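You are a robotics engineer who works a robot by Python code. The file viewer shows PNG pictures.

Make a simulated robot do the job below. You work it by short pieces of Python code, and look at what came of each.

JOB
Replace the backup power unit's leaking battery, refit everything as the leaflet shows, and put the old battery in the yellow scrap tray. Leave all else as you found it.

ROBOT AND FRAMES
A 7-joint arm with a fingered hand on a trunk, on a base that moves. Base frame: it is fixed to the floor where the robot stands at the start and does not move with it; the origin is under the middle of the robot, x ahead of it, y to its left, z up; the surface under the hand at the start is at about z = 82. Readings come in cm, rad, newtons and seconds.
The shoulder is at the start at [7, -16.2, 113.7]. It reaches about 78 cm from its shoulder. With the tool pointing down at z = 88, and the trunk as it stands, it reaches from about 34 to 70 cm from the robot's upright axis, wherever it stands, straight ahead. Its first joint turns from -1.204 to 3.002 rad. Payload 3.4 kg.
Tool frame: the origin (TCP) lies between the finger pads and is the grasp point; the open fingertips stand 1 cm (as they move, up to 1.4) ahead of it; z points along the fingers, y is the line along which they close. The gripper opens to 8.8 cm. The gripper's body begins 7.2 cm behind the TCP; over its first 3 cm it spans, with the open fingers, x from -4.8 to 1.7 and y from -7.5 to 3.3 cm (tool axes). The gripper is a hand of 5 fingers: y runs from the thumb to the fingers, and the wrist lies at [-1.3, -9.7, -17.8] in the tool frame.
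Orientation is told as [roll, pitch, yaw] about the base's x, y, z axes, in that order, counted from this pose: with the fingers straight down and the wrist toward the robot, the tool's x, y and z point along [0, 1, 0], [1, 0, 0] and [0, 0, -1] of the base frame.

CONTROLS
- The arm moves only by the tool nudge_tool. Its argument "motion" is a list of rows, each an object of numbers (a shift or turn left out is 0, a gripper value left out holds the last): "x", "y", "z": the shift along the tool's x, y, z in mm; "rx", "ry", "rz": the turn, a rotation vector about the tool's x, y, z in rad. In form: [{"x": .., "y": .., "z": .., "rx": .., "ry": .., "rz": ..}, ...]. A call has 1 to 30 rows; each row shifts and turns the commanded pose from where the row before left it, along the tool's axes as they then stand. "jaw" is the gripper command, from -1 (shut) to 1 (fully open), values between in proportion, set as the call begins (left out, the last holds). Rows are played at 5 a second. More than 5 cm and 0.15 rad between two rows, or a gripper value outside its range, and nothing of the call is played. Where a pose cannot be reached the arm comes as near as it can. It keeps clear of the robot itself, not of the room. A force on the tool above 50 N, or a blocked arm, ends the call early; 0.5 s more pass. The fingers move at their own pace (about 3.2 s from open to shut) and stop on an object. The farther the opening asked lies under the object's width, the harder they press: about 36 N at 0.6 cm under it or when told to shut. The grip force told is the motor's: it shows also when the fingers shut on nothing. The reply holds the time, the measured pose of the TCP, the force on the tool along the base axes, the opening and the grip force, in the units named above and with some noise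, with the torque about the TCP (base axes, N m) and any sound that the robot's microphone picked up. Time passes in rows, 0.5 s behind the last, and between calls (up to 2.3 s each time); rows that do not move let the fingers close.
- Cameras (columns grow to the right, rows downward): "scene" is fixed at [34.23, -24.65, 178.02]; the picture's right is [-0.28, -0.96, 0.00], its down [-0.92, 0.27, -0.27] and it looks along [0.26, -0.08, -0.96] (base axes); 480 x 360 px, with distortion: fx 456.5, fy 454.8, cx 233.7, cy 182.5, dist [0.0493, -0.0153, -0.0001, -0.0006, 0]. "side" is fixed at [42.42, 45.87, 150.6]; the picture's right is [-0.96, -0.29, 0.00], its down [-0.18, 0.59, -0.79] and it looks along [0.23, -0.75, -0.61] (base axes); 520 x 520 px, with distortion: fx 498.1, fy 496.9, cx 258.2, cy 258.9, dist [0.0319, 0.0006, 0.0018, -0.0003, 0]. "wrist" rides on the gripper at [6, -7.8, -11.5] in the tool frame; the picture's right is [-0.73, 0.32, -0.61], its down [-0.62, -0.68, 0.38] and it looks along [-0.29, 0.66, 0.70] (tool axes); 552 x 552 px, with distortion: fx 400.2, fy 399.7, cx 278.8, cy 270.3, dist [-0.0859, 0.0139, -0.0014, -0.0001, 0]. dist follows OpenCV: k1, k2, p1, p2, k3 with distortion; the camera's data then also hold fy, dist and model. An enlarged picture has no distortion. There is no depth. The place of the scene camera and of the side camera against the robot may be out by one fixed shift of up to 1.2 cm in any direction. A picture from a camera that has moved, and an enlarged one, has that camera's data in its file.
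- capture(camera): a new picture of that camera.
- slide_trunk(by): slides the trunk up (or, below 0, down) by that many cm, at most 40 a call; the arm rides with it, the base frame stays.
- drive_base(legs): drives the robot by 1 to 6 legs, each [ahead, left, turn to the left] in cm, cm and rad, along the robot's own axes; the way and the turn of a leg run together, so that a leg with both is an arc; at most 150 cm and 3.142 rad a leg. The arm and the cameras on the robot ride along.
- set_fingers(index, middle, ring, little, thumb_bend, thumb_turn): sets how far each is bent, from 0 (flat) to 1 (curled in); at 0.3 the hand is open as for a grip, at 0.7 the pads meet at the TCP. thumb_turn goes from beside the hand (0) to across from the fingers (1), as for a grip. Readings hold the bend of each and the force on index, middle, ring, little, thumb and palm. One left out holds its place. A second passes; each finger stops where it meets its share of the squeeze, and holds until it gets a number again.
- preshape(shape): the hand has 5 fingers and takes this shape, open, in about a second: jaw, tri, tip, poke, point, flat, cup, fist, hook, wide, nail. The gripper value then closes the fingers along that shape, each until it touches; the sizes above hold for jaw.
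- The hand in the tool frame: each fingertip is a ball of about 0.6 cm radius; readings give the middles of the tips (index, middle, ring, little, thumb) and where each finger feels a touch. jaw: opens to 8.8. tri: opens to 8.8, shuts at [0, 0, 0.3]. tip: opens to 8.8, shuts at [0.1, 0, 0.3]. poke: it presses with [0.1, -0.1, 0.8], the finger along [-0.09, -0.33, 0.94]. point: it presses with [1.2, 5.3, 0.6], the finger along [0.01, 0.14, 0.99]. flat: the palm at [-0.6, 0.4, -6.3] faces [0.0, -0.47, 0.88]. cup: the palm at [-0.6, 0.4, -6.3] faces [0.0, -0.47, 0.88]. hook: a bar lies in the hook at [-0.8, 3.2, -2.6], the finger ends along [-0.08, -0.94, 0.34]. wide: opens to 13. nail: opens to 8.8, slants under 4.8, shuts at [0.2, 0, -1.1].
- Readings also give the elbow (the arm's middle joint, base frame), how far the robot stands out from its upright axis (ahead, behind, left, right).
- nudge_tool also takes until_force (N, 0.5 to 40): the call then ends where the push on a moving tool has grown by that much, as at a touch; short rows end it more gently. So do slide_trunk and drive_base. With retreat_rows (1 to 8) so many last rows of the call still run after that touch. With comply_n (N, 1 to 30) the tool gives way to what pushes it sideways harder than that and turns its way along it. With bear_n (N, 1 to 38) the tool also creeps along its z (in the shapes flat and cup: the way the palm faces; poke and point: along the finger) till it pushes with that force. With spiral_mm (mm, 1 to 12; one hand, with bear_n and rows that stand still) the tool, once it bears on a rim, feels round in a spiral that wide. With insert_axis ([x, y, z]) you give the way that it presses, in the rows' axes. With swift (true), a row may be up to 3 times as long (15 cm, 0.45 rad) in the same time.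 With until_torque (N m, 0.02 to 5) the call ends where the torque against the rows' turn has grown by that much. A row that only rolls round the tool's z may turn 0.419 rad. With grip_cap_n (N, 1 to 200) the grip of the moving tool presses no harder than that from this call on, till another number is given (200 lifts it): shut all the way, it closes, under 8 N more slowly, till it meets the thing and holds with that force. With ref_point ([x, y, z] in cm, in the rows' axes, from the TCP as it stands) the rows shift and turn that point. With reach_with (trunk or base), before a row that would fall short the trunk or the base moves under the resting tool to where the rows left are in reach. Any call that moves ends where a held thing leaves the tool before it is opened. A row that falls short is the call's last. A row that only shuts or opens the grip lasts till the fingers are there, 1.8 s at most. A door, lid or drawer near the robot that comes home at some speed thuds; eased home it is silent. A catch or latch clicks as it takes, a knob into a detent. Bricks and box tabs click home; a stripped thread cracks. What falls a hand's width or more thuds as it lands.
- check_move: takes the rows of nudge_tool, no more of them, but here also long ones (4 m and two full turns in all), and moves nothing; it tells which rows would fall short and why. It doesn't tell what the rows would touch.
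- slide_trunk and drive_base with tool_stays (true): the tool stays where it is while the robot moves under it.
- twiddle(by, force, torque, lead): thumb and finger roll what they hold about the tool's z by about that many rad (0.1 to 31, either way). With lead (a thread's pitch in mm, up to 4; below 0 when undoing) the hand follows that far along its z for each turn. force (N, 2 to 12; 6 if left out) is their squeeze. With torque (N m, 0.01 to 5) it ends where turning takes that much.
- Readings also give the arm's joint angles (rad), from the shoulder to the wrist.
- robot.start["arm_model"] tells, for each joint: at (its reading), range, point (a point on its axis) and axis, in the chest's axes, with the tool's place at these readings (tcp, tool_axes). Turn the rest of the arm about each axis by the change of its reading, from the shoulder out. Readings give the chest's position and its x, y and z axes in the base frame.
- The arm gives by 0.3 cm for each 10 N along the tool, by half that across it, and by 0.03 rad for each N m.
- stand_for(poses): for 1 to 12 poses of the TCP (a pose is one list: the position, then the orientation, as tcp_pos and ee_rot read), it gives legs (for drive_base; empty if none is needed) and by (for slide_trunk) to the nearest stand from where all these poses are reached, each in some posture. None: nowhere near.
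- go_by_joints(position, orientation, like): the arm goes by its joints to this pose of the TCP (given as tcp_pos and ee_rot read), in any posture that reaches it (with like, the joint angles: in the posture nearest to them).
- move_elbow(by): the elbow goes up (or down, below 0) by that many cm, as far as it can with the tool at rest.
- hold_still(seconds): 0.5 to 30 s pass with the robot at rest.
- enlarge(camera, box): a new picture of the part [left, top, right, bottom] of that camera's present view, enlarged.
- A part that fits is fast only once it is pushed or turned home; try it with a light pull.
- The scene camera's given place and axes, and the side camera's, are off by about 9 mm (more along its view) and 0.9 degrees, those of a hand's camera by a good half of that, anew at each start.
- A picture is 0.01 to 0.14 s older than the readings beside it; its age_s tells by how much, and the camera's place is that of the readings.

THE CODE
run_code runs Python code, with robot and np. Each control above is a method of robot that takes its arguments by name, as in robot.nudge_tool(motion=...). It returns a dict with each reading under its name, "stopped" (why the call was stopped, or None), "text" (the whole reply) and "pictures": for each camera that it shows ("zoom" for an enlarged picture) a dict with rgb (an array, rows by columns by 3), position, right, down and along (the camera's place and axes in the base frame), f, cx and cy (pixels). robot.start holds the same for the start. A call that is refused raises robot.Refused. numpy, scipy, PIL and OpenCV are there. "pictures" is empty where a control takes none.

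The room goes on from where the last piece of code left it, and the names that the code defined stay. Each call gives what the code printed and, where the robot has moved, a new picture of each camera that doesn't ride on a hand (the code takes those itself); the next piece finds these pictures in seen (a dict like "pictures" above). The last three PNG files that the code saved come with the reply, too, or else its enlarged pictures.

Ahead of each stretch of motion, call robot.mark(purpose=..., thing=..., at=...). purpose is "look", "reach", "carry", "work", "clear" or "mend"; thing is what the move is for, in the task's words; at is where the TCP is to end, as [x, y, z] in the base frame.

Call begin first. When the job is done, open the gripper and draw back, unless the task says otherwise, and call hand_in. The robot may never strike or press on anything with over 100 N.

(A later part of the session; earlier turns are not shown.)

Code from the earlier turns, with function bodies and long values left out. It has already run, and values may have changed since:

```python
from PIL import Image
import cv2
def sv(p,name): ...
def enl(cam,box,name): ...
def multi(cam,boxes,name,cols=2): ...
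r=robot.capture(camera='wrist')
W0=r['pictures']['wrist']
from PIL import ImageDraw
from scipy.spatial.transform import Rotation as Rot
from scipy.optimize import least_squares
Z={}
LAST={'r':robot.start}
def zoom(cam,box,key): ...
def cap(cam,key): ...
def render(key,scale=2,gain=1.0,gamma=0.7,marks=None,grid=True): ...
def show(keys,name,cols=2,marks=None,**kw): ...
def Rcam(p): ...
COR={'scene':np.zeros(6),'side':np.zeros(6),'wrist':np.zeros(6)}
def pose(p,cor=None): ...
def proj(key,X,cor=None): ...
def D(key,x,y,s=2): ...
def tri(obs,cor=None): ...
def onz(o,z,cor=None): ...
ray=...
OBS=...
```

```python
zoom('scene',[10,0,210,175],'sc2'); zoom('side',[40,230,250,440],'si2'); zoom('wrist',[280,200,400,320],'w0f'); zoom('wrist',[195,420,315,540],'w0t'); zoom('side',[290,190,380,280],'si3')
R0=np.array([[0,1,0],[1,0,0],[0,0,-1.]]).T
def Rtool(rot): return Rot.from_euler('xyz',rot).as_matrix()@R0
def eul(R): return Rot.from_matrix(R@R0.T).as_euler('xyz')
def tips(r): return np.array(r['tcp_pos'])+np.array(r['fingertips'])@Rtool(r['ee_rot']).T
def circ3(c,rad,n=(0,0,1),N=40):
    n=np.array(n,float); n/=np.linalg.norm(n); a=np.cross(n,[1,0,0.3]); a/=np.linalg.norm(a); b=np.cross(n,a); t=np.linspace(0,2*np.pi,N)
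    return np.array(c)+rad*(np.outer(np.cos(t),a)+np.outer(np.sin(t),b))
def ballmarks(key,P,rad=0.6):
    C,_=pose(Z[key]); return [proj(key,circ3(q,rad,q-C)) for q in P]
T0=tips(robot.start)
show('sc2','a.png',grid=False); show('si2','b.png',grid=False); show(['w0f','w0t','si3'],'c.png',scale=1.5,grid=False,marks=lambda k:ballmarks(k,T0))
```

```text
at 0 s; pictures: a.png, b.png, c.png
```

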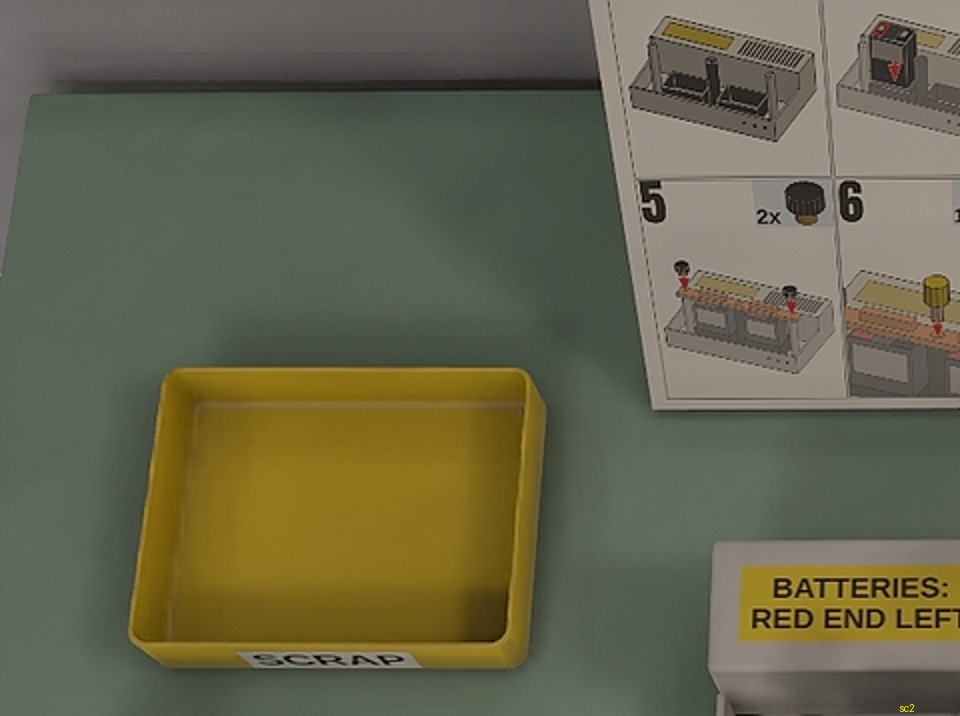

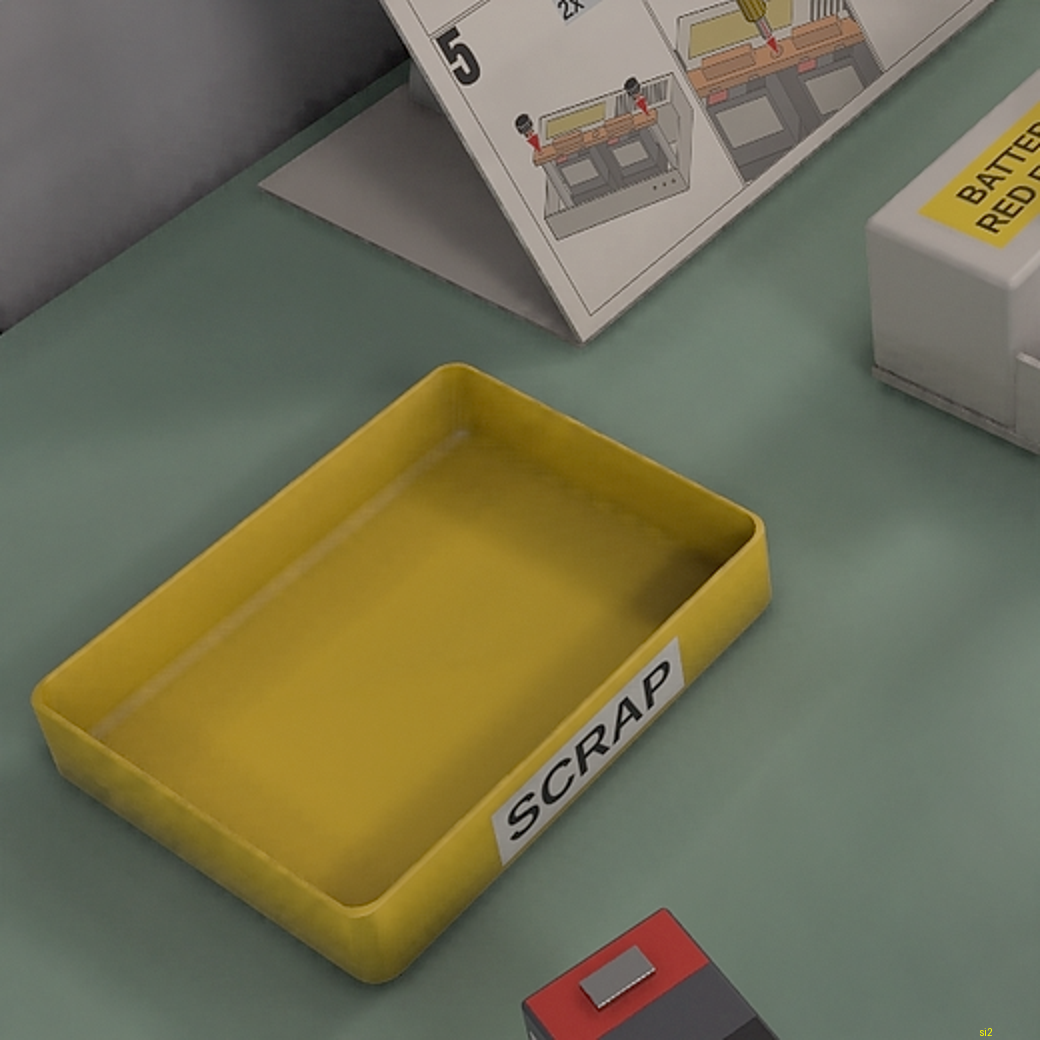

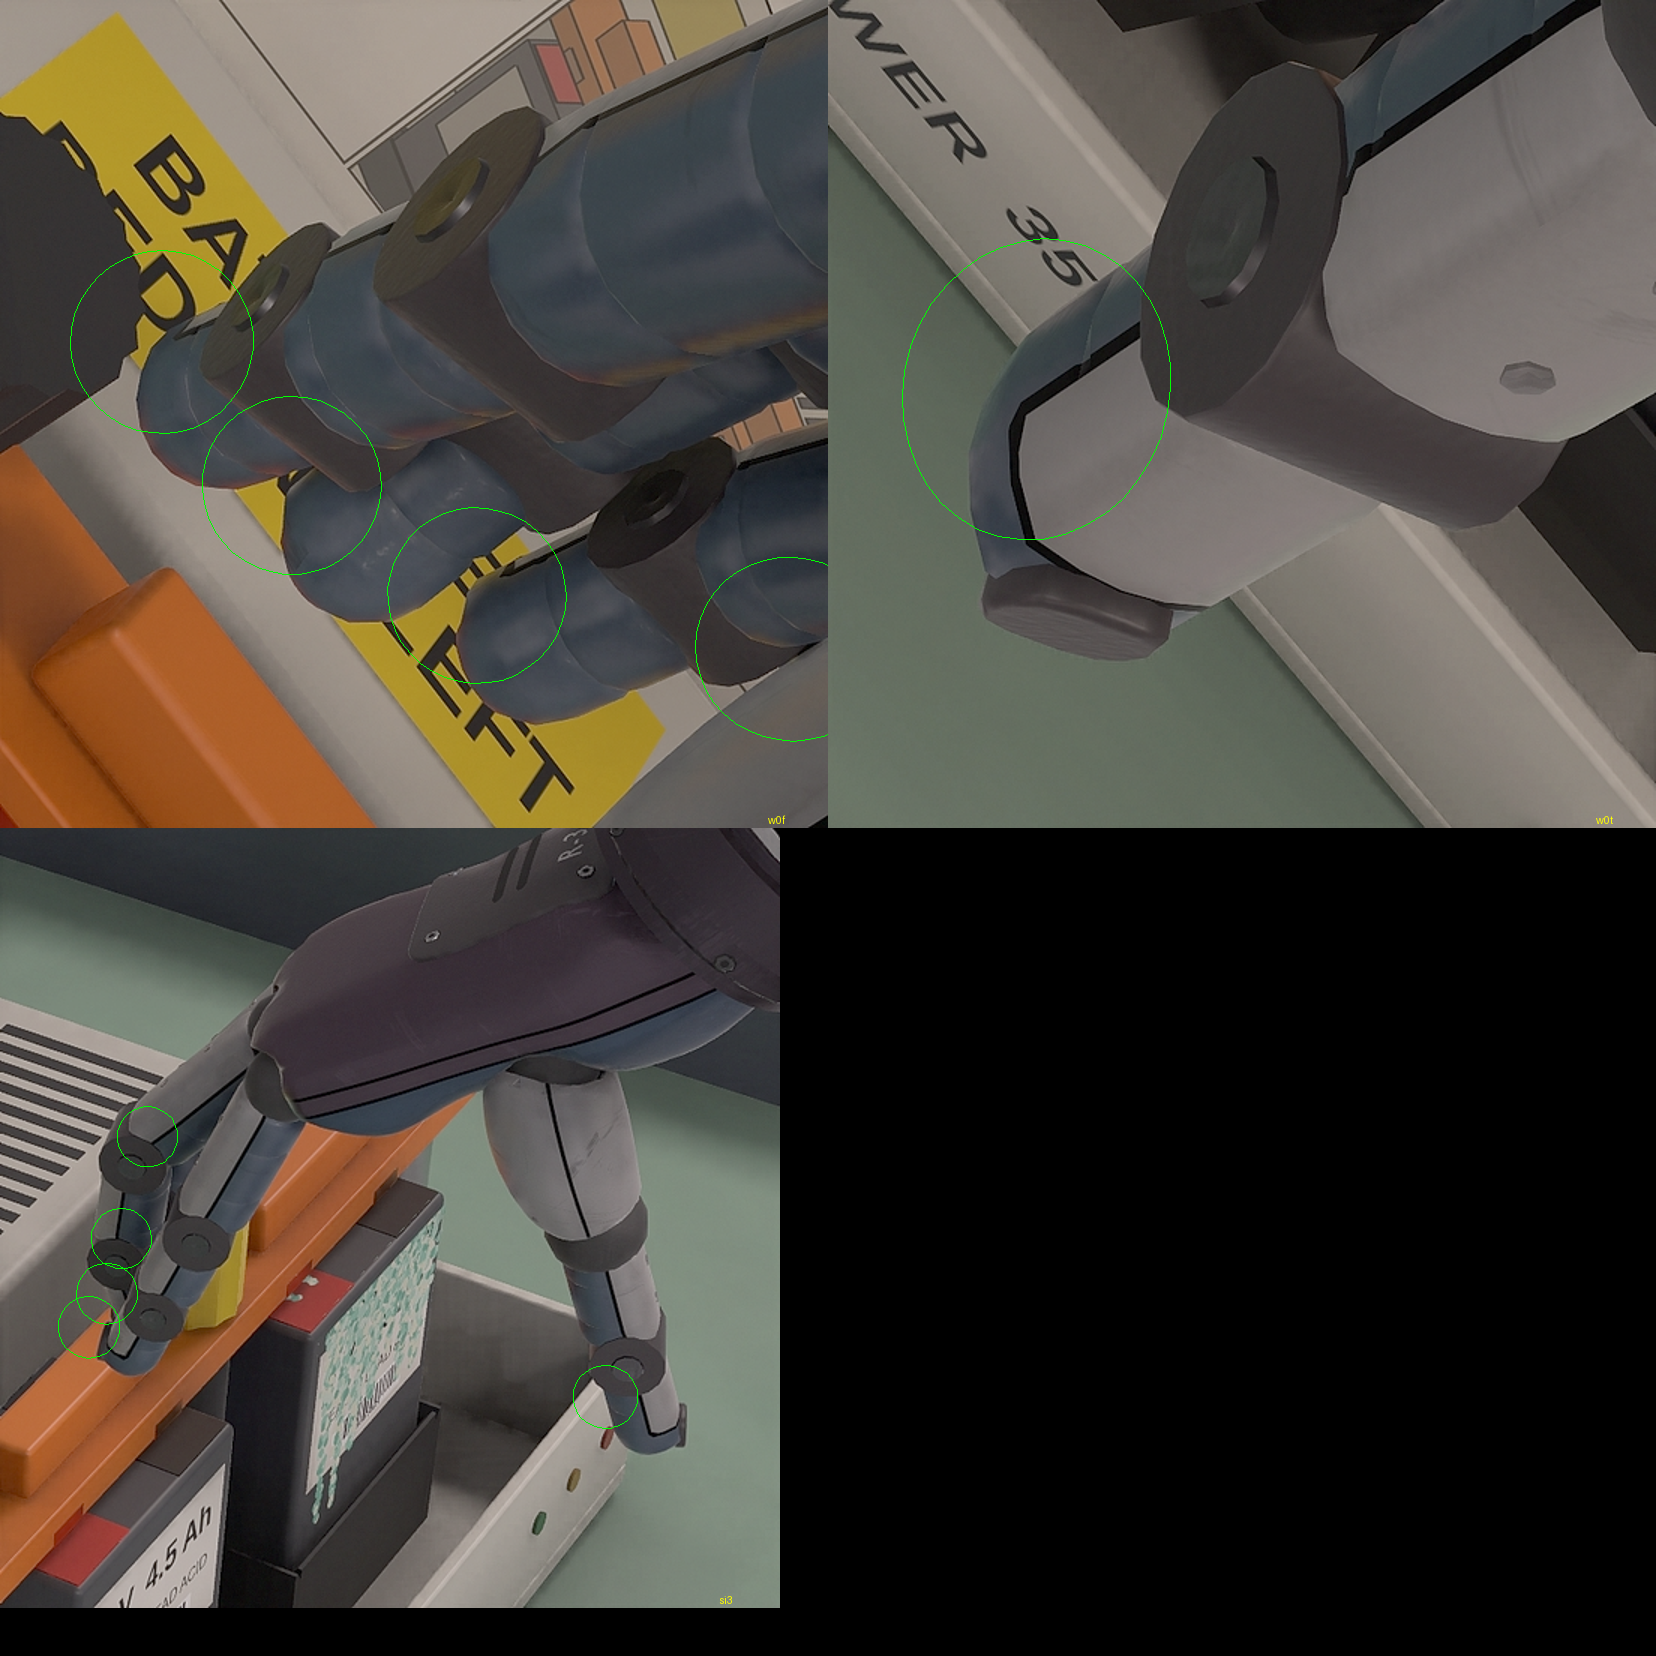

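```python
zoom('scene',[0,185,80,245],'sc3'); zoom('side',[130,405,235,510],'si4')
OBS.update({
'scrapTL':[D('sc2',237,653),D('si2',491,817),D('w0',137,22)],
'scrapTR':[D('sc2',411,653),D('si2',679,637),D('w0',253,173)],
'scrapBR':[D('sc2',423,668),D('si2',685,686),D('w0',235,211)],
'leafBLin':[D('sc2',663,398),D('si2',591,315),D('w0',564,319)],
'leaf5TL':[D('sc2',636,180),D('si2',430,37),D('w0',738,179)],
'leafnutL':[D('sc2',682,268),D('si2',524,123),D('w0',686,257)],
'leafnutR':[D('sc2',790,292),D('si2',632,86),D('w0',722,346)],
'nbRedBack':[('sc3',96,447-358),('si4',220,566-520)],
'nbRedIn':[('sc3',68,512-358),('si4',263,621-520)],
'nbBotFR':[('sc3',153,694-358),('si4',387,930-520)],
})
FIX=[(T0[0],D('w0f',228,397,1.5),0.05),(T0[1],D('w0f',368,530,1.5),0.05),(T0[2],D('w0f',546,633,1.5),0.05),(T0[4],D('w0t',1112-828,465,1.5),0.1),
 (T0[0],D('si3',132,517,1.5),0.08),(T0[4],D('si3',648,592,1.5),0.08)]
PLANES=[['labTL','labTR','labBL','labBR','ventTL','ventBL','ventTR','ventBR'],['nutL','nutR'],['barFLbot','barFRbot'],['pockRFLbot','pockLFRbot','pockLFLbot','pockRFRbot'],['redRFL','redRFR','redLFL','redLFR'],['ledG','ledY','ledR'],['scrapTL','scrapTR'],['caseFLbot','nbBotFR']]
PT={}
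def BA(verbose=True):
    names=[k for k in OBS if len(OBS[k])>=2]; idx={k:i for i,k in enumerate(names)}
    x0=np.r_[COR['scene'],COR['side'],COR['wrist'],np.concatenate([tri(OBS[k])[0] for k in names])]
    def un(x): return {'scene':x[:6],'side':x[6:12],'wrist':x[12:18]},x[18:].reshape(-1,3)
    def er(X,o,cor):
        p=Z[o[0]]; C,R=pose(p,cor); dep=(X-C)@R[:,2]
        return (proj(o[0],X,cor)-np.array(o[1:3]))/p['f']*dep
    def f(x):
        cor,P=un(x); r=[]
        for k in names:
            for o in OBS[k]: r+=list(er(P[idx[k]],o,cor)/0.06)
        for X,o,s in FIX: r+=list(er(X,o,cor)/s)
        for pl in PLANES:
            z=np.array([P[idx[k]][2] for k in pl if k in idx]); r+=list((z-z.mean())/0.06)
        for c,(st,sr) in {'scene':(1.0,0.012),'side':(1.0,0.012),'wrist':(0.4,0.007)}.items():
            r+=list(cor[c][:3]/st)+list(cor[c][3:]/sr)
        return np.array(r)
    s=least_squares(f,x0,loss='soft_l1',x_scale='jac',max_nfev=25)
    cor,P=un(s.x); COR.update(cor)
    for k in names:
        PT[k]=P[idx[k]]
        if verbose: print(k,PT[k],[round(float(np.linalg.norm(er(PT[k],o,cor))),2) for o in OBS[k]])
    print('fix',[np.round(er(X,o,cor),2) for X,o,s_ in FIX]); print(COR)
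_Rc={}
def Rcam(p):
    if '_R' not in p:
        R=np.array([p['right'],p['down'],p['along']]).T
        U,S,Vt=np.linalg.svd(R); p['_R']=U@Vt
    return p['_R']
def pose(p,cor=None):
    c=(cor or COR)[p['cam']]; R=Rcam(p)
    return np.array(p['position'])+R@c[:3], R@cv2.Rodrigues(np.array(c[3:],float))[0]
import time; t=time.time(); BA(); print(time.time()-t)
```

```text
labTL [ 70.623 -22.186  90.608] [0.03, 0.07, 0.02]
labTR [ 67.375 -33.59   90.579] [0.04, 0.04]
labBL [ 66.903 -21.097  90.573] [0.01, 0.02]
labBR [ 63.649 -32.536  90.557] [0.02, 0.02]
ventTL [ 67.083 -35.934  90.545] [0.03, 0.03]
ventBL [ 62.699 -34.697  90.536] [0.02, 0.04]
ventTR [ 64.115 -46.375  90.545] [0.01, 0.03]
ventBR [ 59.72  -45.151  90.577] [0.01, 0.02]
caseFLtop [ 54.598 -16.077  87.24 ] [0.05, 0.02, 0.07]
caseFLbot [ 54.362 -15.986  82.459] [0.05, 0.05, 0.05]
ledG [ 48.317 -37.028  85.034] [0.01, 0.01, 0.01]
ledY [ 47.768 -38.944  85.028] [0.01, 0.01]
ledR [ 47.226 -40.865  85.03 ] [0.01, 0.01]
nutL [ 59.374 -20.323  96.624] [0.0, 0.07, 0.13]
nutR [ 53.267 -41.816  96.676] [0.03, 0.04]
barFLbot [ 58.474 -18.58   93.376] [0.01, 0.02, 0.01]
barFRbot [ 51.644 -42.713  93.4  ] [0.04, 0.04]
pockRFLbot [ 53.295 -31.661  83.045] [0.01, 0.01]
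pockLFRbot [ 54.076 -28.894  83.052] [0.03, 0.03, 0.06]
pockLFLbot [ 56.184 -21.512  83.033] [0.01, 0.01]
pockRFRbot [ 51.181 -39.079  83.019] [0.04, 0.04]
redRFL [ 53.67  -32.275  92.986] [0.01, 0.02]
redRFR [ 53.061 -34.416  92.946] [0.02, 0.04]
redLFL [ 56.555 -22.142  92.971] [0.02, 0.02]
redLFR [ 55.963 -24.25   92.989] [0.03, 0.02]
scrapTL [75.476  4.345 85.43 ] [0.04, 0.02, 0.02]
scrapTR [72.927 -4.269 85.416] [0.07, 0.04, 0.04]
scrapBR [72.959 -4.217 82.865] [0.03, 0.02, 0.01]
leafBLin [ 84.36  -20.276  83.346] [0.21, 0.04, 0.06]
leaf5TL [ 90.657 -22.194  94.51 ] [0.04, 0.03, 0.03]
leafnutL [ 87.763 -23.131  90.23 ] [0.01, 0.03, 0.04]
leafnutR [ 85.579 -28.22   88.968] [0.01, 0.02, 0.02]
nbRedBack [66.131  9.931 92.171] [0.03, 0.03]
nbRedIn [64.291 11.142 92.127] [0.0, 0.0]
nbBotFR [60.361 13.493 82.364] [0.07, 0.05]
fix [array([ 0.01, -0.05]), array([-0.07,  0.01]), array([-0.02,  0.05]), array([ 0.08, -0.08]), array([-0.04, -0.04]), array([ 0.05, -0.1 ])]
{'scene': array([ 0.628, -0.748,  0.899, -0.007, -0.013, -0.002]), 'side': array([-0.723, -0.501,  0.525, -0.002, -0.   , -0.002]), 'wrist': array([-0.304, -0.191, -0.034,  0.007, -0.008,  0.004])}
6.243403196334839
at 0 s; pictures: 036_zoom.png, 037_zoom.png
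```

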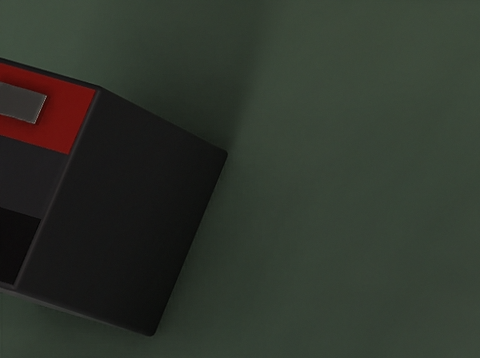

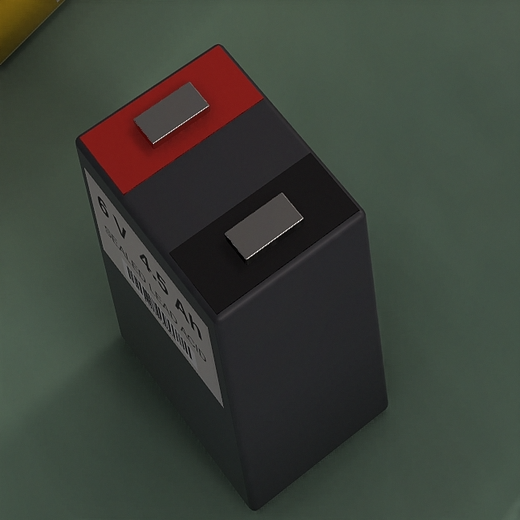

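```python
d=PT['barFLbot']-PT['barFRbot']; YAW=-np.arctan2(d[0],d[1]); print(YAW)
d=PT['labTL']-PT['labTR']; print(-np.arctan2(d[0],d[1]))
A=np.array([np.cos(YAW),np.sin(YAW),0]); L=np.array([-np.sin(YAW),np.cos(YAW),0]); UP=np.array([0,0,1.])
O=(PT['nutL']+PT['nutR'])/2; O[2]=0
def toU(X): X=np.array(X)-O; return np.array([X@A,X@L,X[2]])
def U(a,l,z): return O+a*A+l*L+z*UP
for k in PT: print(k,toU(PT[k]))
zoom('scene',[160,170,200,200],'sL'); zoom('scene',[217,170,257,200],'sP'); zoom('scene',[277,170,317,200],'sR')
zoom('side',[262,252,312,302],'iL'); zoom('side',[290,220,340,270],'iP'); zoom('wrist',[215,200,315,300],'w0L'); zoom('wrist',[415,445,515,545],'w0R')
show(['sL','sP','sR'],'a.png',scale=1.5,grid=False); show(['iL','iP','w0L','w0R'],'b.png',scale=1.5,grid=False)
for n,(u,v) in {'nb top back-right':(220,44),'back-left':(76,140),'front-left':(219,320),'front-right':(365,211)}.items(): print(n,onz(('si4',u,v),92.15))
for n,(x,y) in {'trayBL':(165,368),'trayBR':(530,367),'trayFR':(508,645),'trayFL':(127,644)}.items(): X=onz(D('sc2',x,y),86.5); print(n,X,toU(X))
cap('scene','sc0'); cap('side','si0')
for n,(u,v) in {'tabFL':(0,265),'tabFR':(397,264),'tabBR':(374,21),'leafBL':(153,100),'leafBR':(339,100)}.items(): X=onz(('sc0',u,v),82.3); print(n,X,toU(X))
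```

```text
-0.27580419660657096
-0.2774621158168703
labTL [11.343 12.442 90.608]
labTR [11.323  0.585 90.579]
labBL [ 7.467 12.477 90.573]
labBR [ 7.451  0.585 90.557]
ventTL [11.68  -1.749 90.545]
ventBL [ 7.125 -1.753 90.536]
ventTR [ 11.668 -12.604  90.545]
ventBR [  7.106 -12.624  90.577]
caseFLtop [-5.74  13.957 87.24 ]
caseFLbot [-5.992 13.98  82.459]
ledG [-6.078 -7.913 85.034]
ledY [-6.085 -9.906 85.028]
ledR [ -6.084 -11.902  85.03 ]
nutL [ 0.011 11.172 96.624]
nutR [ -0.011 -11.172  96.676]
barFLbot [-1.329 12.604 93.376]
barFRbot [ -1.329 -12.476  93.4  ]
pockRFLbot [-2.75  -1.393 83.045]
pockLFRbot [-2.752  1.482 83.052]
pockLFLbot [-2.734  9.159 83.033]
pockRFRbot [-2.764 -9.106 83.019]
redRFL [-2.222 -1.881 92.986]
redRFR [-2.224 -4.107 92.946]
redLFL [-2.205  8.654 92.971]
redLFR [-2.201  6.465 92.989]
scrapTL [ 8.787 39.293 85.43 ]
scrapTR [ 8.681 30.31  85.416]
scrapBR [ 8.698 30.369 82.865]
leafBLin [24.041 18.022 83.346]
leaf5TL [30.622 17.891 94.51 ]
leafnutL [28.093 16.201 90.23 ]
leafnutR [27.377 10.709 88.968]
nbRedBack [-1.725 42.123 92.171]
nbRedIn [-3.826 42.787 92.127]
nbBotFR [-8.248 43.979 82.364]
nb top back-right [66.138  9.865 92.15 ]
back-left [68.533 13.714 92.15 ]
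front-left [62.785 17.206 92.15 ]
front-right [60.436 13.356 92.15 ]
trayBL [91.967  4.992 86.5  ] [24.479 44.405 86.5  ]
trayBR [ 86.553 -13.849  86.5  ] [24.4   24.802 86.5  ]
trayFR [71.531 -9.463 86.5  ] [ 8.752 24.932 86.5  ]
trayFL [77.021  9.377 86.5  ] [ 8.904 44.555 86.5  ]
tabFL [56.964 19.057 82.3  ] [-13.031  48.407  82.3  ]
tabFR [ 34.833 -58.883  82.3  ] [-13.101 -32.614  82.3  ]
tabBR [ 89.72  -74.352  82.3  ] [ 43.924 -32.551  82.3  ]
leafBL [ 84.522 -19.343  82.3  ] [23.942 18.963 82.3  ]
leafBR [ 72.763 -59.812  82.3  ] [ 23.649 -23.179  82.3  ]
at 0 s; pictures: a.png, b.png
```

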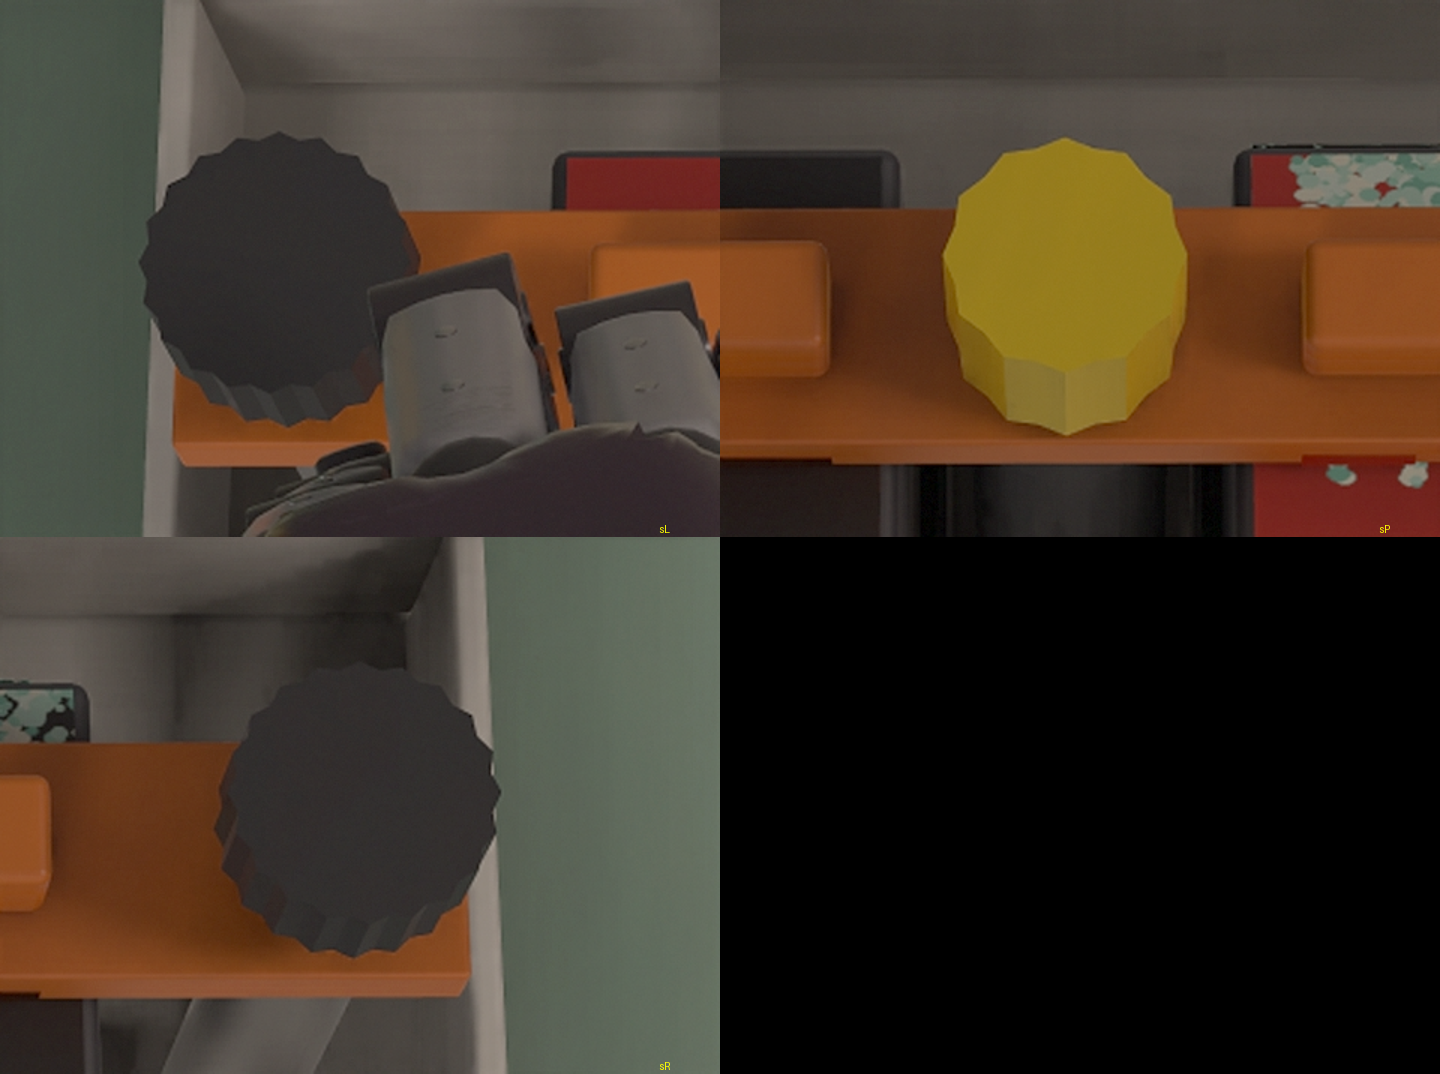

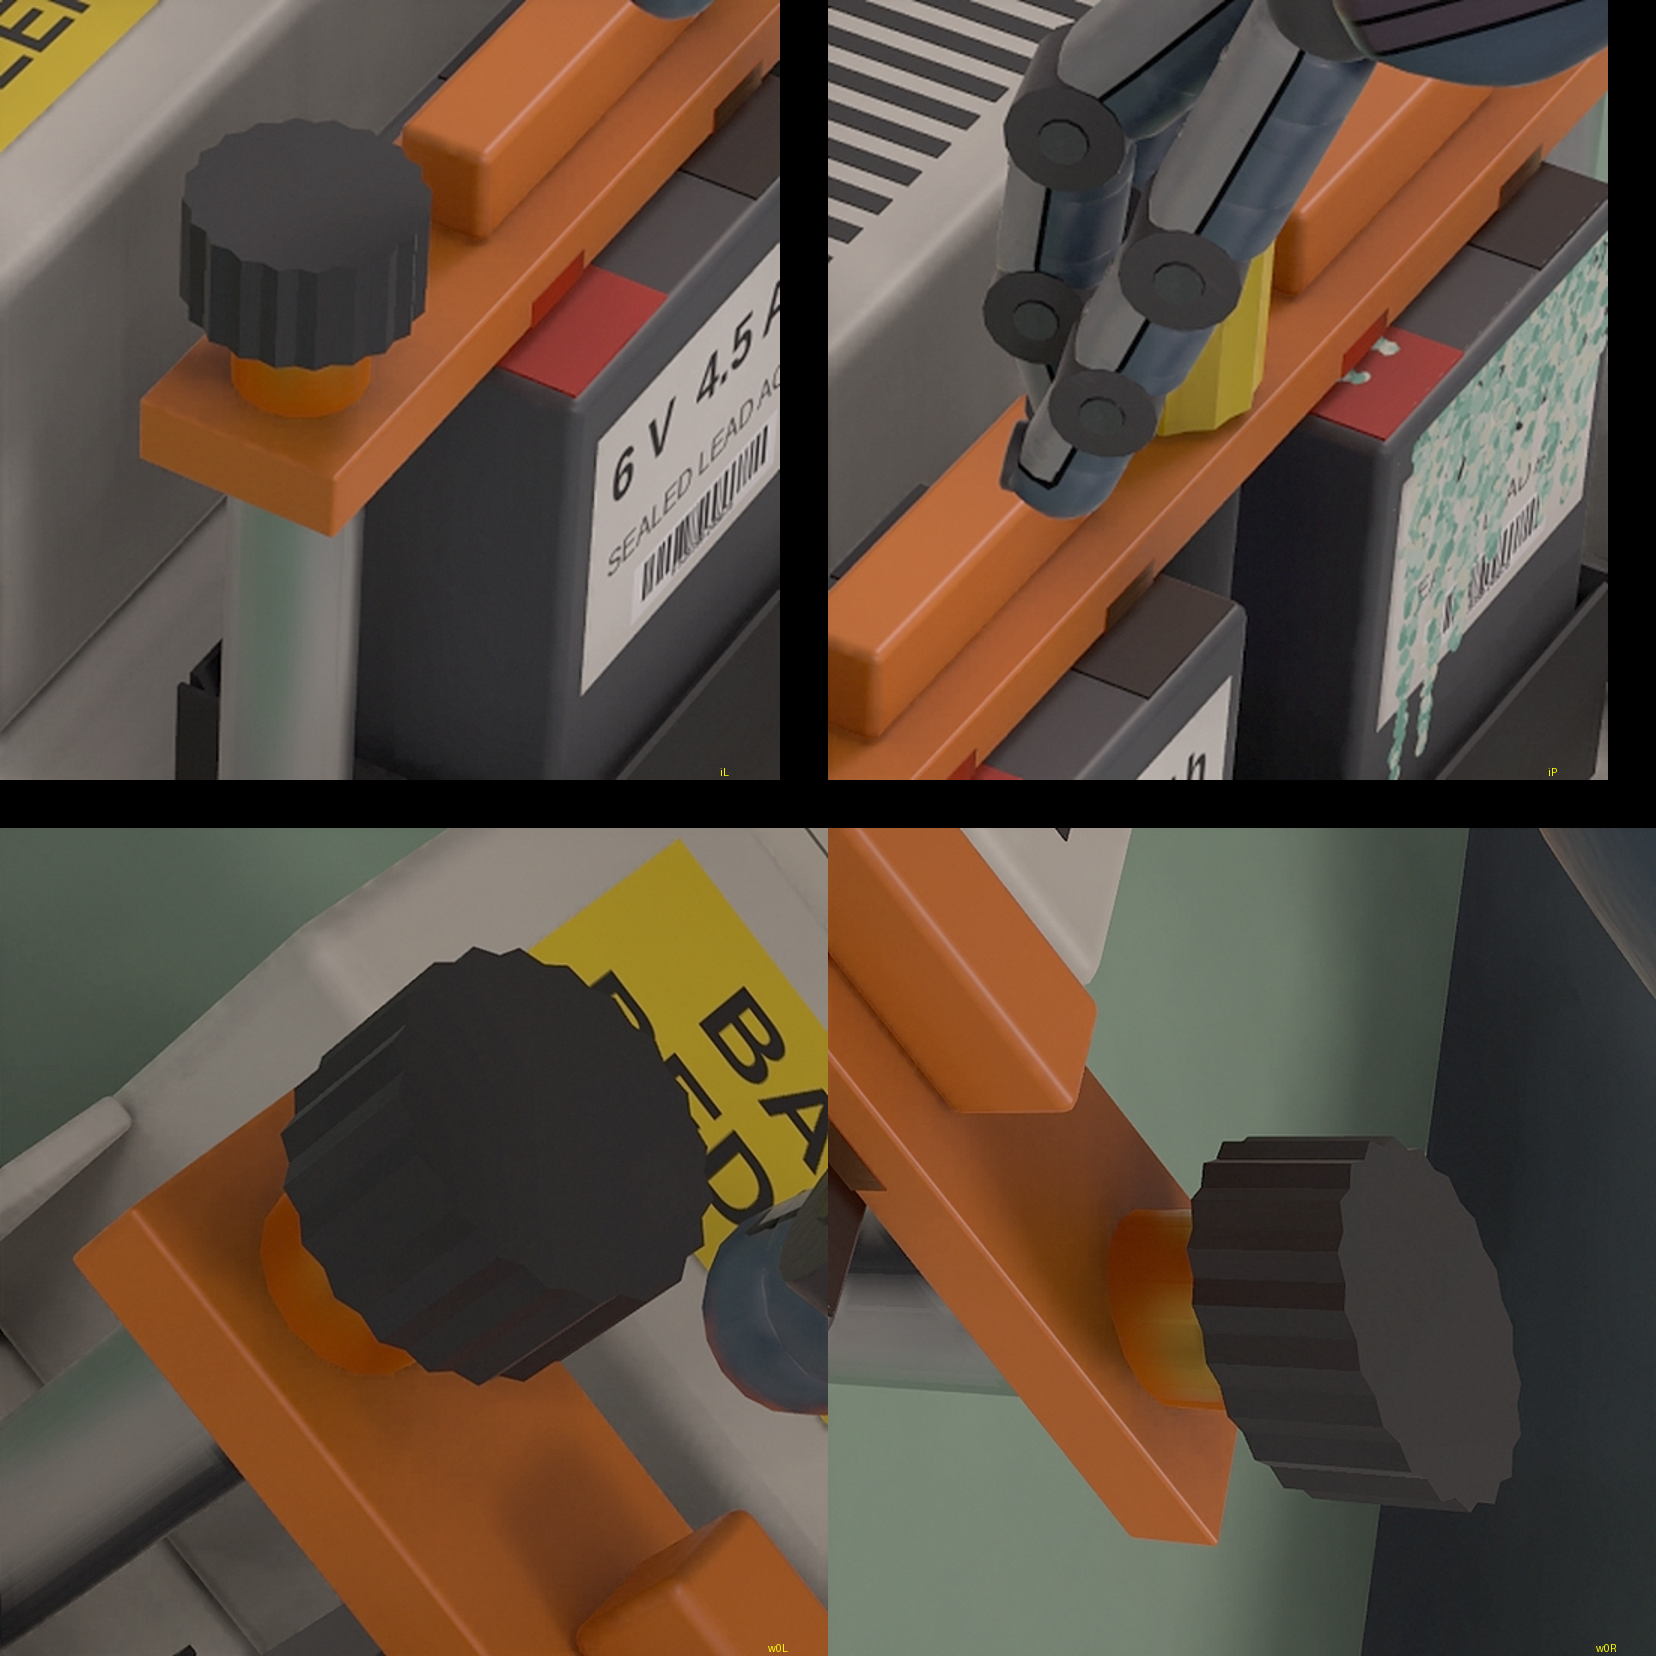

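```python
s=1.5
OBS['nutL']=[D('sL',280,264,s),D('iL',306,194,s),D('w0L',553,1122-828,s)]
OBS['nutR']=[D('sR',366,793-537,s),D('w0R',1430-828,1322-828,s)]
OBS['barFLtop']=[D('sL',173,442,s),D('iL',334,478,s),D('w0L',134,1212-828,s)]
OBS['barFLbot']=[D('sL',186,466,s),D('iL',331,538,s),D('w0L',73,1258-828,s)]
OBS['barFRtop']=[D('sR',471,974-537,s),D('w0R',1217-828,1546-828,s)]
OBS['barFRbot']=[D('sR',461,996-537,s),D('w0R',1132-828,1537-828,s)]
PLANES.append(['barFLtop','barFRtop'])
BA(False)
O=(PT['nutL']+PT['nutR'])/2; O[2]=0; print(O)
for k in ['nutL','nutR','barFLtop','barFLbot','barFRtop','barFRbot','caseFLbot']: print(k,toU(PT[k]))
zt=PT['barFLtop'][2]; zn=PT['nutL'][2]
print('bar BL top',toU(onz(D('iL',141,404,s),zt)))
print('nut edges',toU(onz(D('sL',138,264,s),zn)),toU(onz(D('sL',421,264,s),zn)),toU(onz(D('sL',280,131,s),zn)))
def ona(o,a):
    C,d=ray(*o); t=(a-(C-O)@A)/(d@A); return C+t*d
print('plug top c',toU(ona(D('sP',1066-720,256,s),0)),'edges',toU(ona(D('sP',943-720,257,s),0)),toU(ona(D('sP',1188-720,256,s),0)))
print('plug front bottom',toU(ona(D('sP',1067-720,436,s),-1.25)),toU(ona(D('sP',1067-720,374,s),-1.25)))
print('plug bottom side',toU(onz(D('iP',1216-828,430,s),zt)),toU(onz(D('iP',1166-828,436,s),zt)),toU(onz(D('iP',1252-828,412,s),zt)))
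print('rib',toU(onz(D('iL',483,240,s),zt)),toU(ona(D('iL',485,155,s),-0.6)),toU(onz(D('sP',828-720,376,s),zt)),toU(onz(D('sP',1304-720,374,s),zt)))
print('nut head bottom',toU(ona(D('sL',288,428,s),-1.45)))
# reach
for nm,X in {'plug':U(0,0,96),'nutL':U(0,11.2,96),'nutR':U(0,-11.2,96),'nb':[64.5,13.5,90],'tray':U(16.5,34.7,92),'trayN':U(13,30,92),'tab1':U(-9.5,0,84),'tab2':U(0,20,84),'tab3':U(0,-20,84)}.items():
    print(nm,X,robot.stand_for(poses=[list(map(float,X))+[0,0,float(YAW)]])['text'])
```

```text
fix [array([ 0.01, -0.05]), array([-0.06,  0.01]), array([-0.02,  0.05]), array([ 0.09, -0.08]), array([-0.03, -0.02]), array([ 0.05, -0.08])]
{'scene': array([ 0.392, -0.704,  0.794, -0.007, -0.01 , -0.002]), 'side': array([-0.754, -0.508,  0.45 , -0.002, -0.   , -0.003]), 'wrist': array([-0.332, -0.187, -0.025,  0.007, -0.007,  0.003])}
[ 56.285 -31.044   0.   ]
nutL [ 0.021 11.18  96.723]
nutR [ -0.021 -11.18   96.743]
barFLtop [-1.237 12.553 94.141]
barFLbot [-1.255 12.567 93.284]
barFRtop [ -1.285 -12.55   94.147]
barFRbot [ -1.296 -12.554  93.293]
caseFLbot [-5.932 13.947 82.435]
bar BL top [ 1.241 12.645 94.141]
nut edges [ 0.012 12.6   96.723] [-0.001  9.69  96.723] [ 1.428 11.186 96.723]
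plug top c [-0.     0.013 96.88 ] edges [-0.     1.273 96.86 ] [-0.    -1.236 96.86 ]
plug front bottom [-1.25   0.017 94.286] [-1.25   0.007 96.888]
plug bottom side [-1.014  0.483 94.141] [-0.561  0.925 94.141] [-1.21  -0.086 94.141]
rib [-0.523  7.976 94.141] [-0.6    8.193 95.575] [-0.551  2.537 94.141] [-0.55  -2.482 94.141]
nut head bottom [-1.45  11.158 95.607]
plug [ 56.285 -31.044  96.   ] legs: []
by: 0.0
nutL [ 59.335 -20.268  96.   ] legs: []
by: 0.0
nutR [ 53.235 -41.821  96.   ] legs: []
by: 0.0
nb [64.5, 13.5, 90] legs: [[15.0, 0.0, 0.0]]
by: 0.0
tray [81.611 -2.149 92.   ] legs: [[22.5, 0.0, 0.0]]
by: 0.0
trayN [76.963 -5.718 92.   ] legs: [[15.0, 7.5, 0.0]]
by: 0.0
tab1 [ 47.144 -28.457  84.   ] legs: []
by: 0.0
tab2 [ 61.731 -11.8    84.   ] legs: []
by: -10.0
tab3 [ 50.838 -50.289  84.   ] legs: [[0.0, -7.5, 0.0]]
by: 0.0
at 0 s; pictures: scene, side
```

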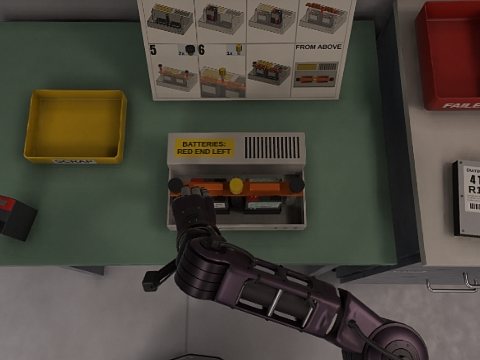

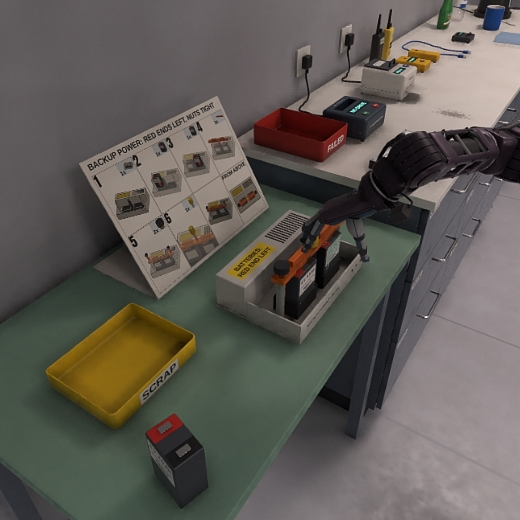

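```python
AM=robot.start['arm_model']; q0=np.array(AM['at']); QR=np.array(AM['range']); JP=np.array(AM['point']); JA=np.array(AM['axis']); JA/=np.linalg.norm(JA,axis=1)[:,None]
TA=np.array(AM['tool_axes']).T
def fk(q,full=False):
    R=np.eye(3); t=np.zeros(3); P=[];Ax=[]
    for i in range(7):
        P.append(R@JP[i]+t); Ax.append(R@JA[i])
        Ri=cv2.Rodrigues(JA[i]*(q[i]-q0[i]))[0]
        t=t+R@(JP[i]-Ri@JP[i]); R=R@Ri
    p=R@np.array(AM['tcp'])+t
    return (p,R@TA,np.array(P),np.array(Ax)) if full else (p,R@TA)
def ik(p,R,q,mg=0.0,it=60):
    q=q.copy(); lo=QR[:,0]+mg; hi=QR[:,1]-mg; mid=QR.mean(1); half=(QR[:,1]-QR[:,0])/2
    for k in range(it):
        pp,RR,P,Ax=fk(q,True)
        e=np.r_[(p-pp)/30,cv2.Rodrigues(R@RR.T)[0].ravel()]
        J=np.vstack([np.cross(Ax,pp-P).T/30,Ax.T])
        Ji=J.T@np.linalg.inv(J@J.T+1e-3*np.eye(6))
        u=(q-mid)/half; g=-(u**5)*0.3 if k<it-10 else 0*u
        dq=Ji@e+(np.eye(7)-Ji@J)@g
        dq*=min(1,0.4/np.abs(dq).max()) if np.abs(dq).max()>0 else 1
        q=np.clip(q+dq,lo,hi)
    pp,RR=fk(q); err=np.linalg.norm(p-pp)+30*np.linalg.norm(cv2.Rodrigues(R@RR.T)[0])
    return q,err
NB=np.array([64.47,13.53,90.3]); NBY=-2.119
POS={'plug':(U(0,0,96),YAW),'nutR':(U(0,-11.2,96),YAW-0.3),'nutL':(U(0,11.2,96),YAW),'park':(U(0,22,85),YAW),'barpark':(U(9.5,5,92),YAW),'slot':(U(0,-4.8,91),YAW),'slotup':(U(0,-4.8,107),YAW),'tray':(U(15,33,91),YAW-0.3),'nb':(NB,NBY),'nbup':(NB+[0,0,8],NBY)}
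def evalstand(a,l,h,zc,verbose=False):
    C=U(a,l,zc); Rb=Rot.from_euler('z',h).as_matrix(); q=np.array([0.9,0.8,-0.8,1.5,0.8,-0.8,0.5]); worst=9
    for k,(X,y) in POS.items():
        q,err=ik(Rb.T@(X-C),Rb.T@Rtool([0,0,y]),q)
        m=np.minimum(q-QR[:,0],QR[:,1]-q); m[3]=min(m[3],q[3]-0.35); mm=m.min()-err
        if verbose: print(k,q,round(err,2),round(mm,2),'elbow',toU(C+Rb@fk(q,True)[2][3]))
        worst=min(worst,mm)
    return worst
print(toU([0,0,0]))
print(robot.stand_for(poses=[list(map(float,X))+[0,0,float(y)] for X,y in POS.values()])['text'])
t=time.time(); res=[]
for a in (-48,-44,-41):
  for l in (32,38,44):
    for h in (YAW-0.2,YAW+0.1,YAW+0.4):
      for zc in (122,130,138):
        res.append((evalstand(a,l,h,zc),a,l,round(h,2),zc))
res.sort(reverse=True); print(res[:12],time.time()-t)
evalstand(*res[0][1:],verbose=True)
```

```text
[-62.612  14.544   0.   ]
legs: [[30.0, 22.5, 0.0]]
by: 0.0
[(np.float64(-1.7257250710961693), -48, 38, np.float64(-0.18), 122), (np.float64(-1.9689331899695799), -48, 38, np.float64(-0.18), 130), (np.float64(-4.279436601017198), -44, 44, np.float64(-0.48), 122), (np.float64(-4.735967213703818), -44, 44, np.float64(-0.48), 130), (np.float64(-4.933433553173796), -48, 44, np.float64(-0.18), 122), (np.float64(-4.9334335535796825), -48, 44, np.float64(-0.18), 130), (np.float64(-6.202134897702851), -44, 38, np.float64(-0.18), 122), (np.float64(-6.592074054679172), -41, 44, np.float64(-0.48), 122), (np.float64(-6.598358925129342), -44, 32, np.float64(-0.18), 130), (np.float64(-7.072845016321226), -41, 38, np.float64(-0.18), 122), (np.float64(-7.111628869964256), -48, 44, np.float64(-0.48), 122), (np.float64(-7.346953604510437), -44, 32, np.float64(-0.18), 122)] 6.771408557891846
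plug [ 0.443  1.576 -0.742  1.841  1.149 -0.7    0.573] 0.0 0.67 elbow [-33.98   -7.713 121.421]
nutR [ 0.394  1.611 -0.734  1.55   1.274 -0.645  0.559] 0.0 0.77 elbow [-34.416  -7.795 122.303]
nutL [ 0.761  1.382 -0.981  2.1    0.83  -1.032  0.955] 0.0 0.38 elbow [-30.001  -6.335 117.32 ]
park [ 0.813  1.017 -1.341  2.01   0.398 -1.118  1.318] 0.0 0.3 elbow [-23.303  -0.604 109.782]
barpark [ 0.985  1.191 -1.202  1.516  1.041 -0.802  0.561] 0.0 0.61 elbow [-24.799  -3.629 115.264]
slot [ 0.651  1.535 -1.093  1.618  1.291 -0.505  0.346] 0.0 0.89 elbow [-33.395  -7.538 120.003]
slotup [ 0.698  1.677 -0.693  1.722  1.521 -0.933  0.223] 0.0 0.48 elbow [-35.891  -7.899 124.639]
tray [ 1.403  0.441 -1.768  1.338  0.801 -1.186  1.557] 0.0 0.23 elbow [-10.057  14.914 116.654]
nb [ 1.779 -0.36  -2.566  1.177  2.313 -1.402  3.002] 1.57 -1.57 elbow [-12.638  37.777 125.547]
nbup [ 2.021 -0.354 -2.55   1.291  2.456 -1.414  2.968] 1.64 -1.64 elbow [-14.249  37.505 132.261]
at 0 s; pictures: scene, side
```

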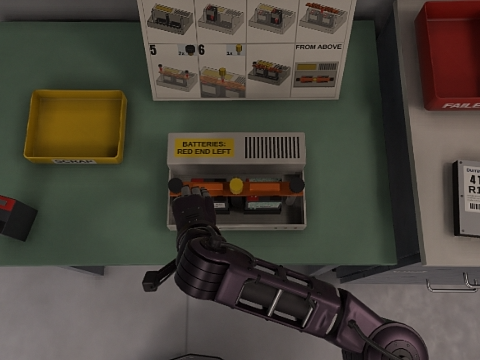

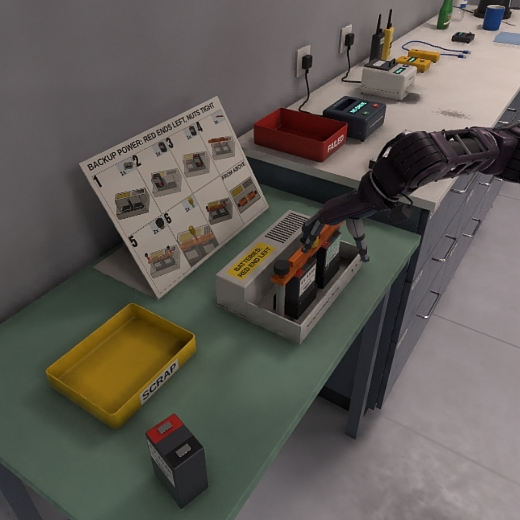

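```python
def rod(a,t): return cv2.Rodrigues(np.array(a,float)*t)[0]
def ik3(p,R,q,fix=2,it=15):
    q=q.copy(); fr=[i for i in range(7) if i!=fix]
    for k in range(it):
        pp,RR,P,Ax=fk(q,True)
        e=np.r_[(p-pp)/30,cv2.Rodrigues(R@RR.T)[0].ravel()]
        if np.abs(e).max()<1e-3: return q,0
        J=np.vstack([np.cross(Ax,pp-P).T/30,Ax.T])[:,fr]
        dq=J.T@np.linalg.solve(J@J.T+1e-4*np.eye(6),e); dq*=min(1,0.6/np.abs(dq).max()); q[fr]+=dq
    return q,np.abs(e).max()
from scipy.optimize import minimize
def bestq(p,R,q):
    def ce(x):
        pp,RR=fk(x[:7]); return np.r_[(pp-p)/30,cv2.Rodrigues(RR@R.T)[0].ravel()]
    def je(x):
        pp,RR,P,Ax=fk(x[:7],True); return np.c_[np.vstack([np.cross(Ax,pp-P).T/30,Ax.T]),np.zeros(6)]
    lo=QR[:,0].copy(); lo[3]=0.4
    G=np.vstack([np.c_[np.eye(7),-np.ones(7)],np.c_[-np.eye(7),-np.ones(7)]]); h=np.r_[-lo,QR[:,1]]
    s=minimize(lambda x:-x[7],np.r_[q,0],jac=lambda x:-np.eye(8)[7],constraints=[{'type':'eq','fun':ce,'jac':je},{'type':'ineq','fun':lambda x:G@x+h,'jac':lambda x:G}],method='SLSQP',options={'maxiter':40,'ftol':1e-4})
    return s.x[:7],(s.x[7] if np.abs(ce(s.x)).max()<1e-2 else -9)
def Rnb(lean): return Rtool([0,0,NBY])@rod([0,1,0],lean)
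seeds=[np.array([1.5,0.2,-1.6,1.3,1.5,-1.2,2.4]),np.array([1.5,0.2,-1.0,1.3,-1.2,1.2,-1.0]),np.array([1.2,0.0,-0.5,1.0,-0.5,1.2,-0.5])]
out=[]
for lean in (0,0.3):
 for (a,l,h,zc) in [(-44,42,YAW,114),(-44,42,YAW,125),(-44,42,YAW,135),(-44,42,0,125),(-44,42,0.2,130),(-44,46,0,130),(-44,46,0,138),(-41,46,0,135),(-40,44,0,114)]:
    C=U(a,l,zc); Rb=rod([0,0,1],h)
    rs=[bestq(Rb.T@(NB-C),Rb.T@Rnb(lean),sd) for sd in seeds]
    print(lean,a,l,round(h,2),zc,[(np.round(q,2).tolist(),round(float(m),2)) for q,m in rs[:2]])
```

```text
0 -44 42 -0.28 114 [([2.15, -0.4, -2.53, 1.54, 2.49, -1.29, 3.0], -0.0), ([2.1, -0.34, -2.46, 1.54, -0.75, 1.35, -0.07], 0.06)]
0 -44 42 -0.28 125 [([1.82, -0.46, -2.66, 1.37, 2.35, -1.2, 3.09], -0.09), ([1.73, -0.33, -2.48, 1.37, -1.02, 1.34, 0.07], 0.07)]
0 -44 42 -0.28 135 [([1.43, -0.43, -2.68, 1.06, 2.11, -1.26, 3.12], -0.12), ([1.37, -0.34, -2.52, 1.06, -1.22, 1.37, 0.03], 0.05)]
0 -44 42 0 125 [([1.88, -0.21, -2.76, 1.63, 2.35, -1.03, 3.2], -0.2), ([1.73, 0.04, -2.46, 1.63, -1.14, 1.31, 0.26], 0.11)]
0 -44 42 0.2 130 [([1.75, -0.02, -2.87, 1.67, 2.26, -0.9, 3.31], -0.3), ([1.58, 0.31, -2.44, 1.67, -1.32, 1.29, 0.38], 0.13)]
0 -44 46 0 130 [([1.74, -0.13, -2.83, 1.63, 2.2, -0.94, 3.26], -0.26), ([1.58, 0.16, -2.45, 1.63, -1.34, 1.3, 0.3], 0.12)]
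0 -44 46 0 138 [([1.47, -0.12, -2.83, 1.36, 2.11, -0.97, 3.26], -0.26), ([1.34, 0.12, -2.43, 1.36, -1.44, 1.28, 0.24], 0.13)]
0 -41 46 0 135 [([1.61, -0.22, -2.9, 1.58, 2.2, -0.84, 3.34], -0.33), ([1.42, 0.14, -2.43, 1.58, -1.45, 1.28, 0.39], 0.13)]
0 -40 44 0 114 [([2.28, -0.2, -2.7, 1.99, 2.53, -1.0, 3.14], -0.14), ([-4.15, 12.24, 31.76, 4.7, 5.8, 5.13, -22.19], -29.19)]
0.3 -44 42 -0.28 114 [([2.32, -0.62, -2.61, 1.67, 2.51, -1.08, 3.22], -0.22), ([2.09, -0.36, -2.36, 1.67, -1.03, 1.37, 0.36], 0.04)]
0.3 -44 42 -0.28 125 [([1.94, -0.73, -2.84, 1.5, 2.43, -0.98, 3.33], -0.33), ([1.71, -0.37, -2.44, 1.5, -1.28, 1.38, 0.47], 0.03)]
0.3 -44 42 -0.28 135 [([1.49, -0.68, -2.99, 1.19, 2.23, -1.05, 3.43], -0.42), ([1.35, -0.38, -2.52, 1.19, -1.47, 1.4, 0.43], 0.02)]
0.3 -44 42 0 125 [([1.96, -0.56, -2.97, 1.73, 2.48, -0.8, 3.41], -0.41), ([1.73, -0.07, -2.48, 1.73, -1.32, 1.33, 0.65], 0.09)]
0.3 -44 42 0.2 130 [([1.77, -0.4, -3.11, 1.75, 2.4, -0.67, 3.55], -0.55), ([1.57, 0.19, -2.48, 1.75, -1.49, 1.33, 0.78], 0.08)]
0.3 -44 46 0 130 [([1.78, -0.52, -3.09, 1.73, 2.33, -0.68, 3.53], -0.52), ([1.57, 0.05, -2.49, 1.73, -1.53, 1.34, 0.71], 0.07)]
0.3 -44 46 0 138 [([1.49, -0.46, -3.15, 1.46, 2.22, -0.75, 3.59], -0.59), ([1.32, 0.04, -2.49, 1.46, -1.65, 1.33, 0.65], 0.08)]
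0.3 -41 46 0 135 [([1.43, -0.01, -2.54, 1.66, 1.56, -1.29, 3.93], -0.93), ([1.41, 0.03, -2.49, 1.66, -1.62, 1.34, 0.79], 0.07)]
0.3 -40 44 0 114 [([2.44, -0.58, -2.8, 2.08, 2.69, -0.76, 3.23], -0.23), ([2.12, -0.06, -2.42, 2.08, -1.09, 1.27, 0.68], 0.15)]
at 0 s; pictures: none, as the robot has not moved
```

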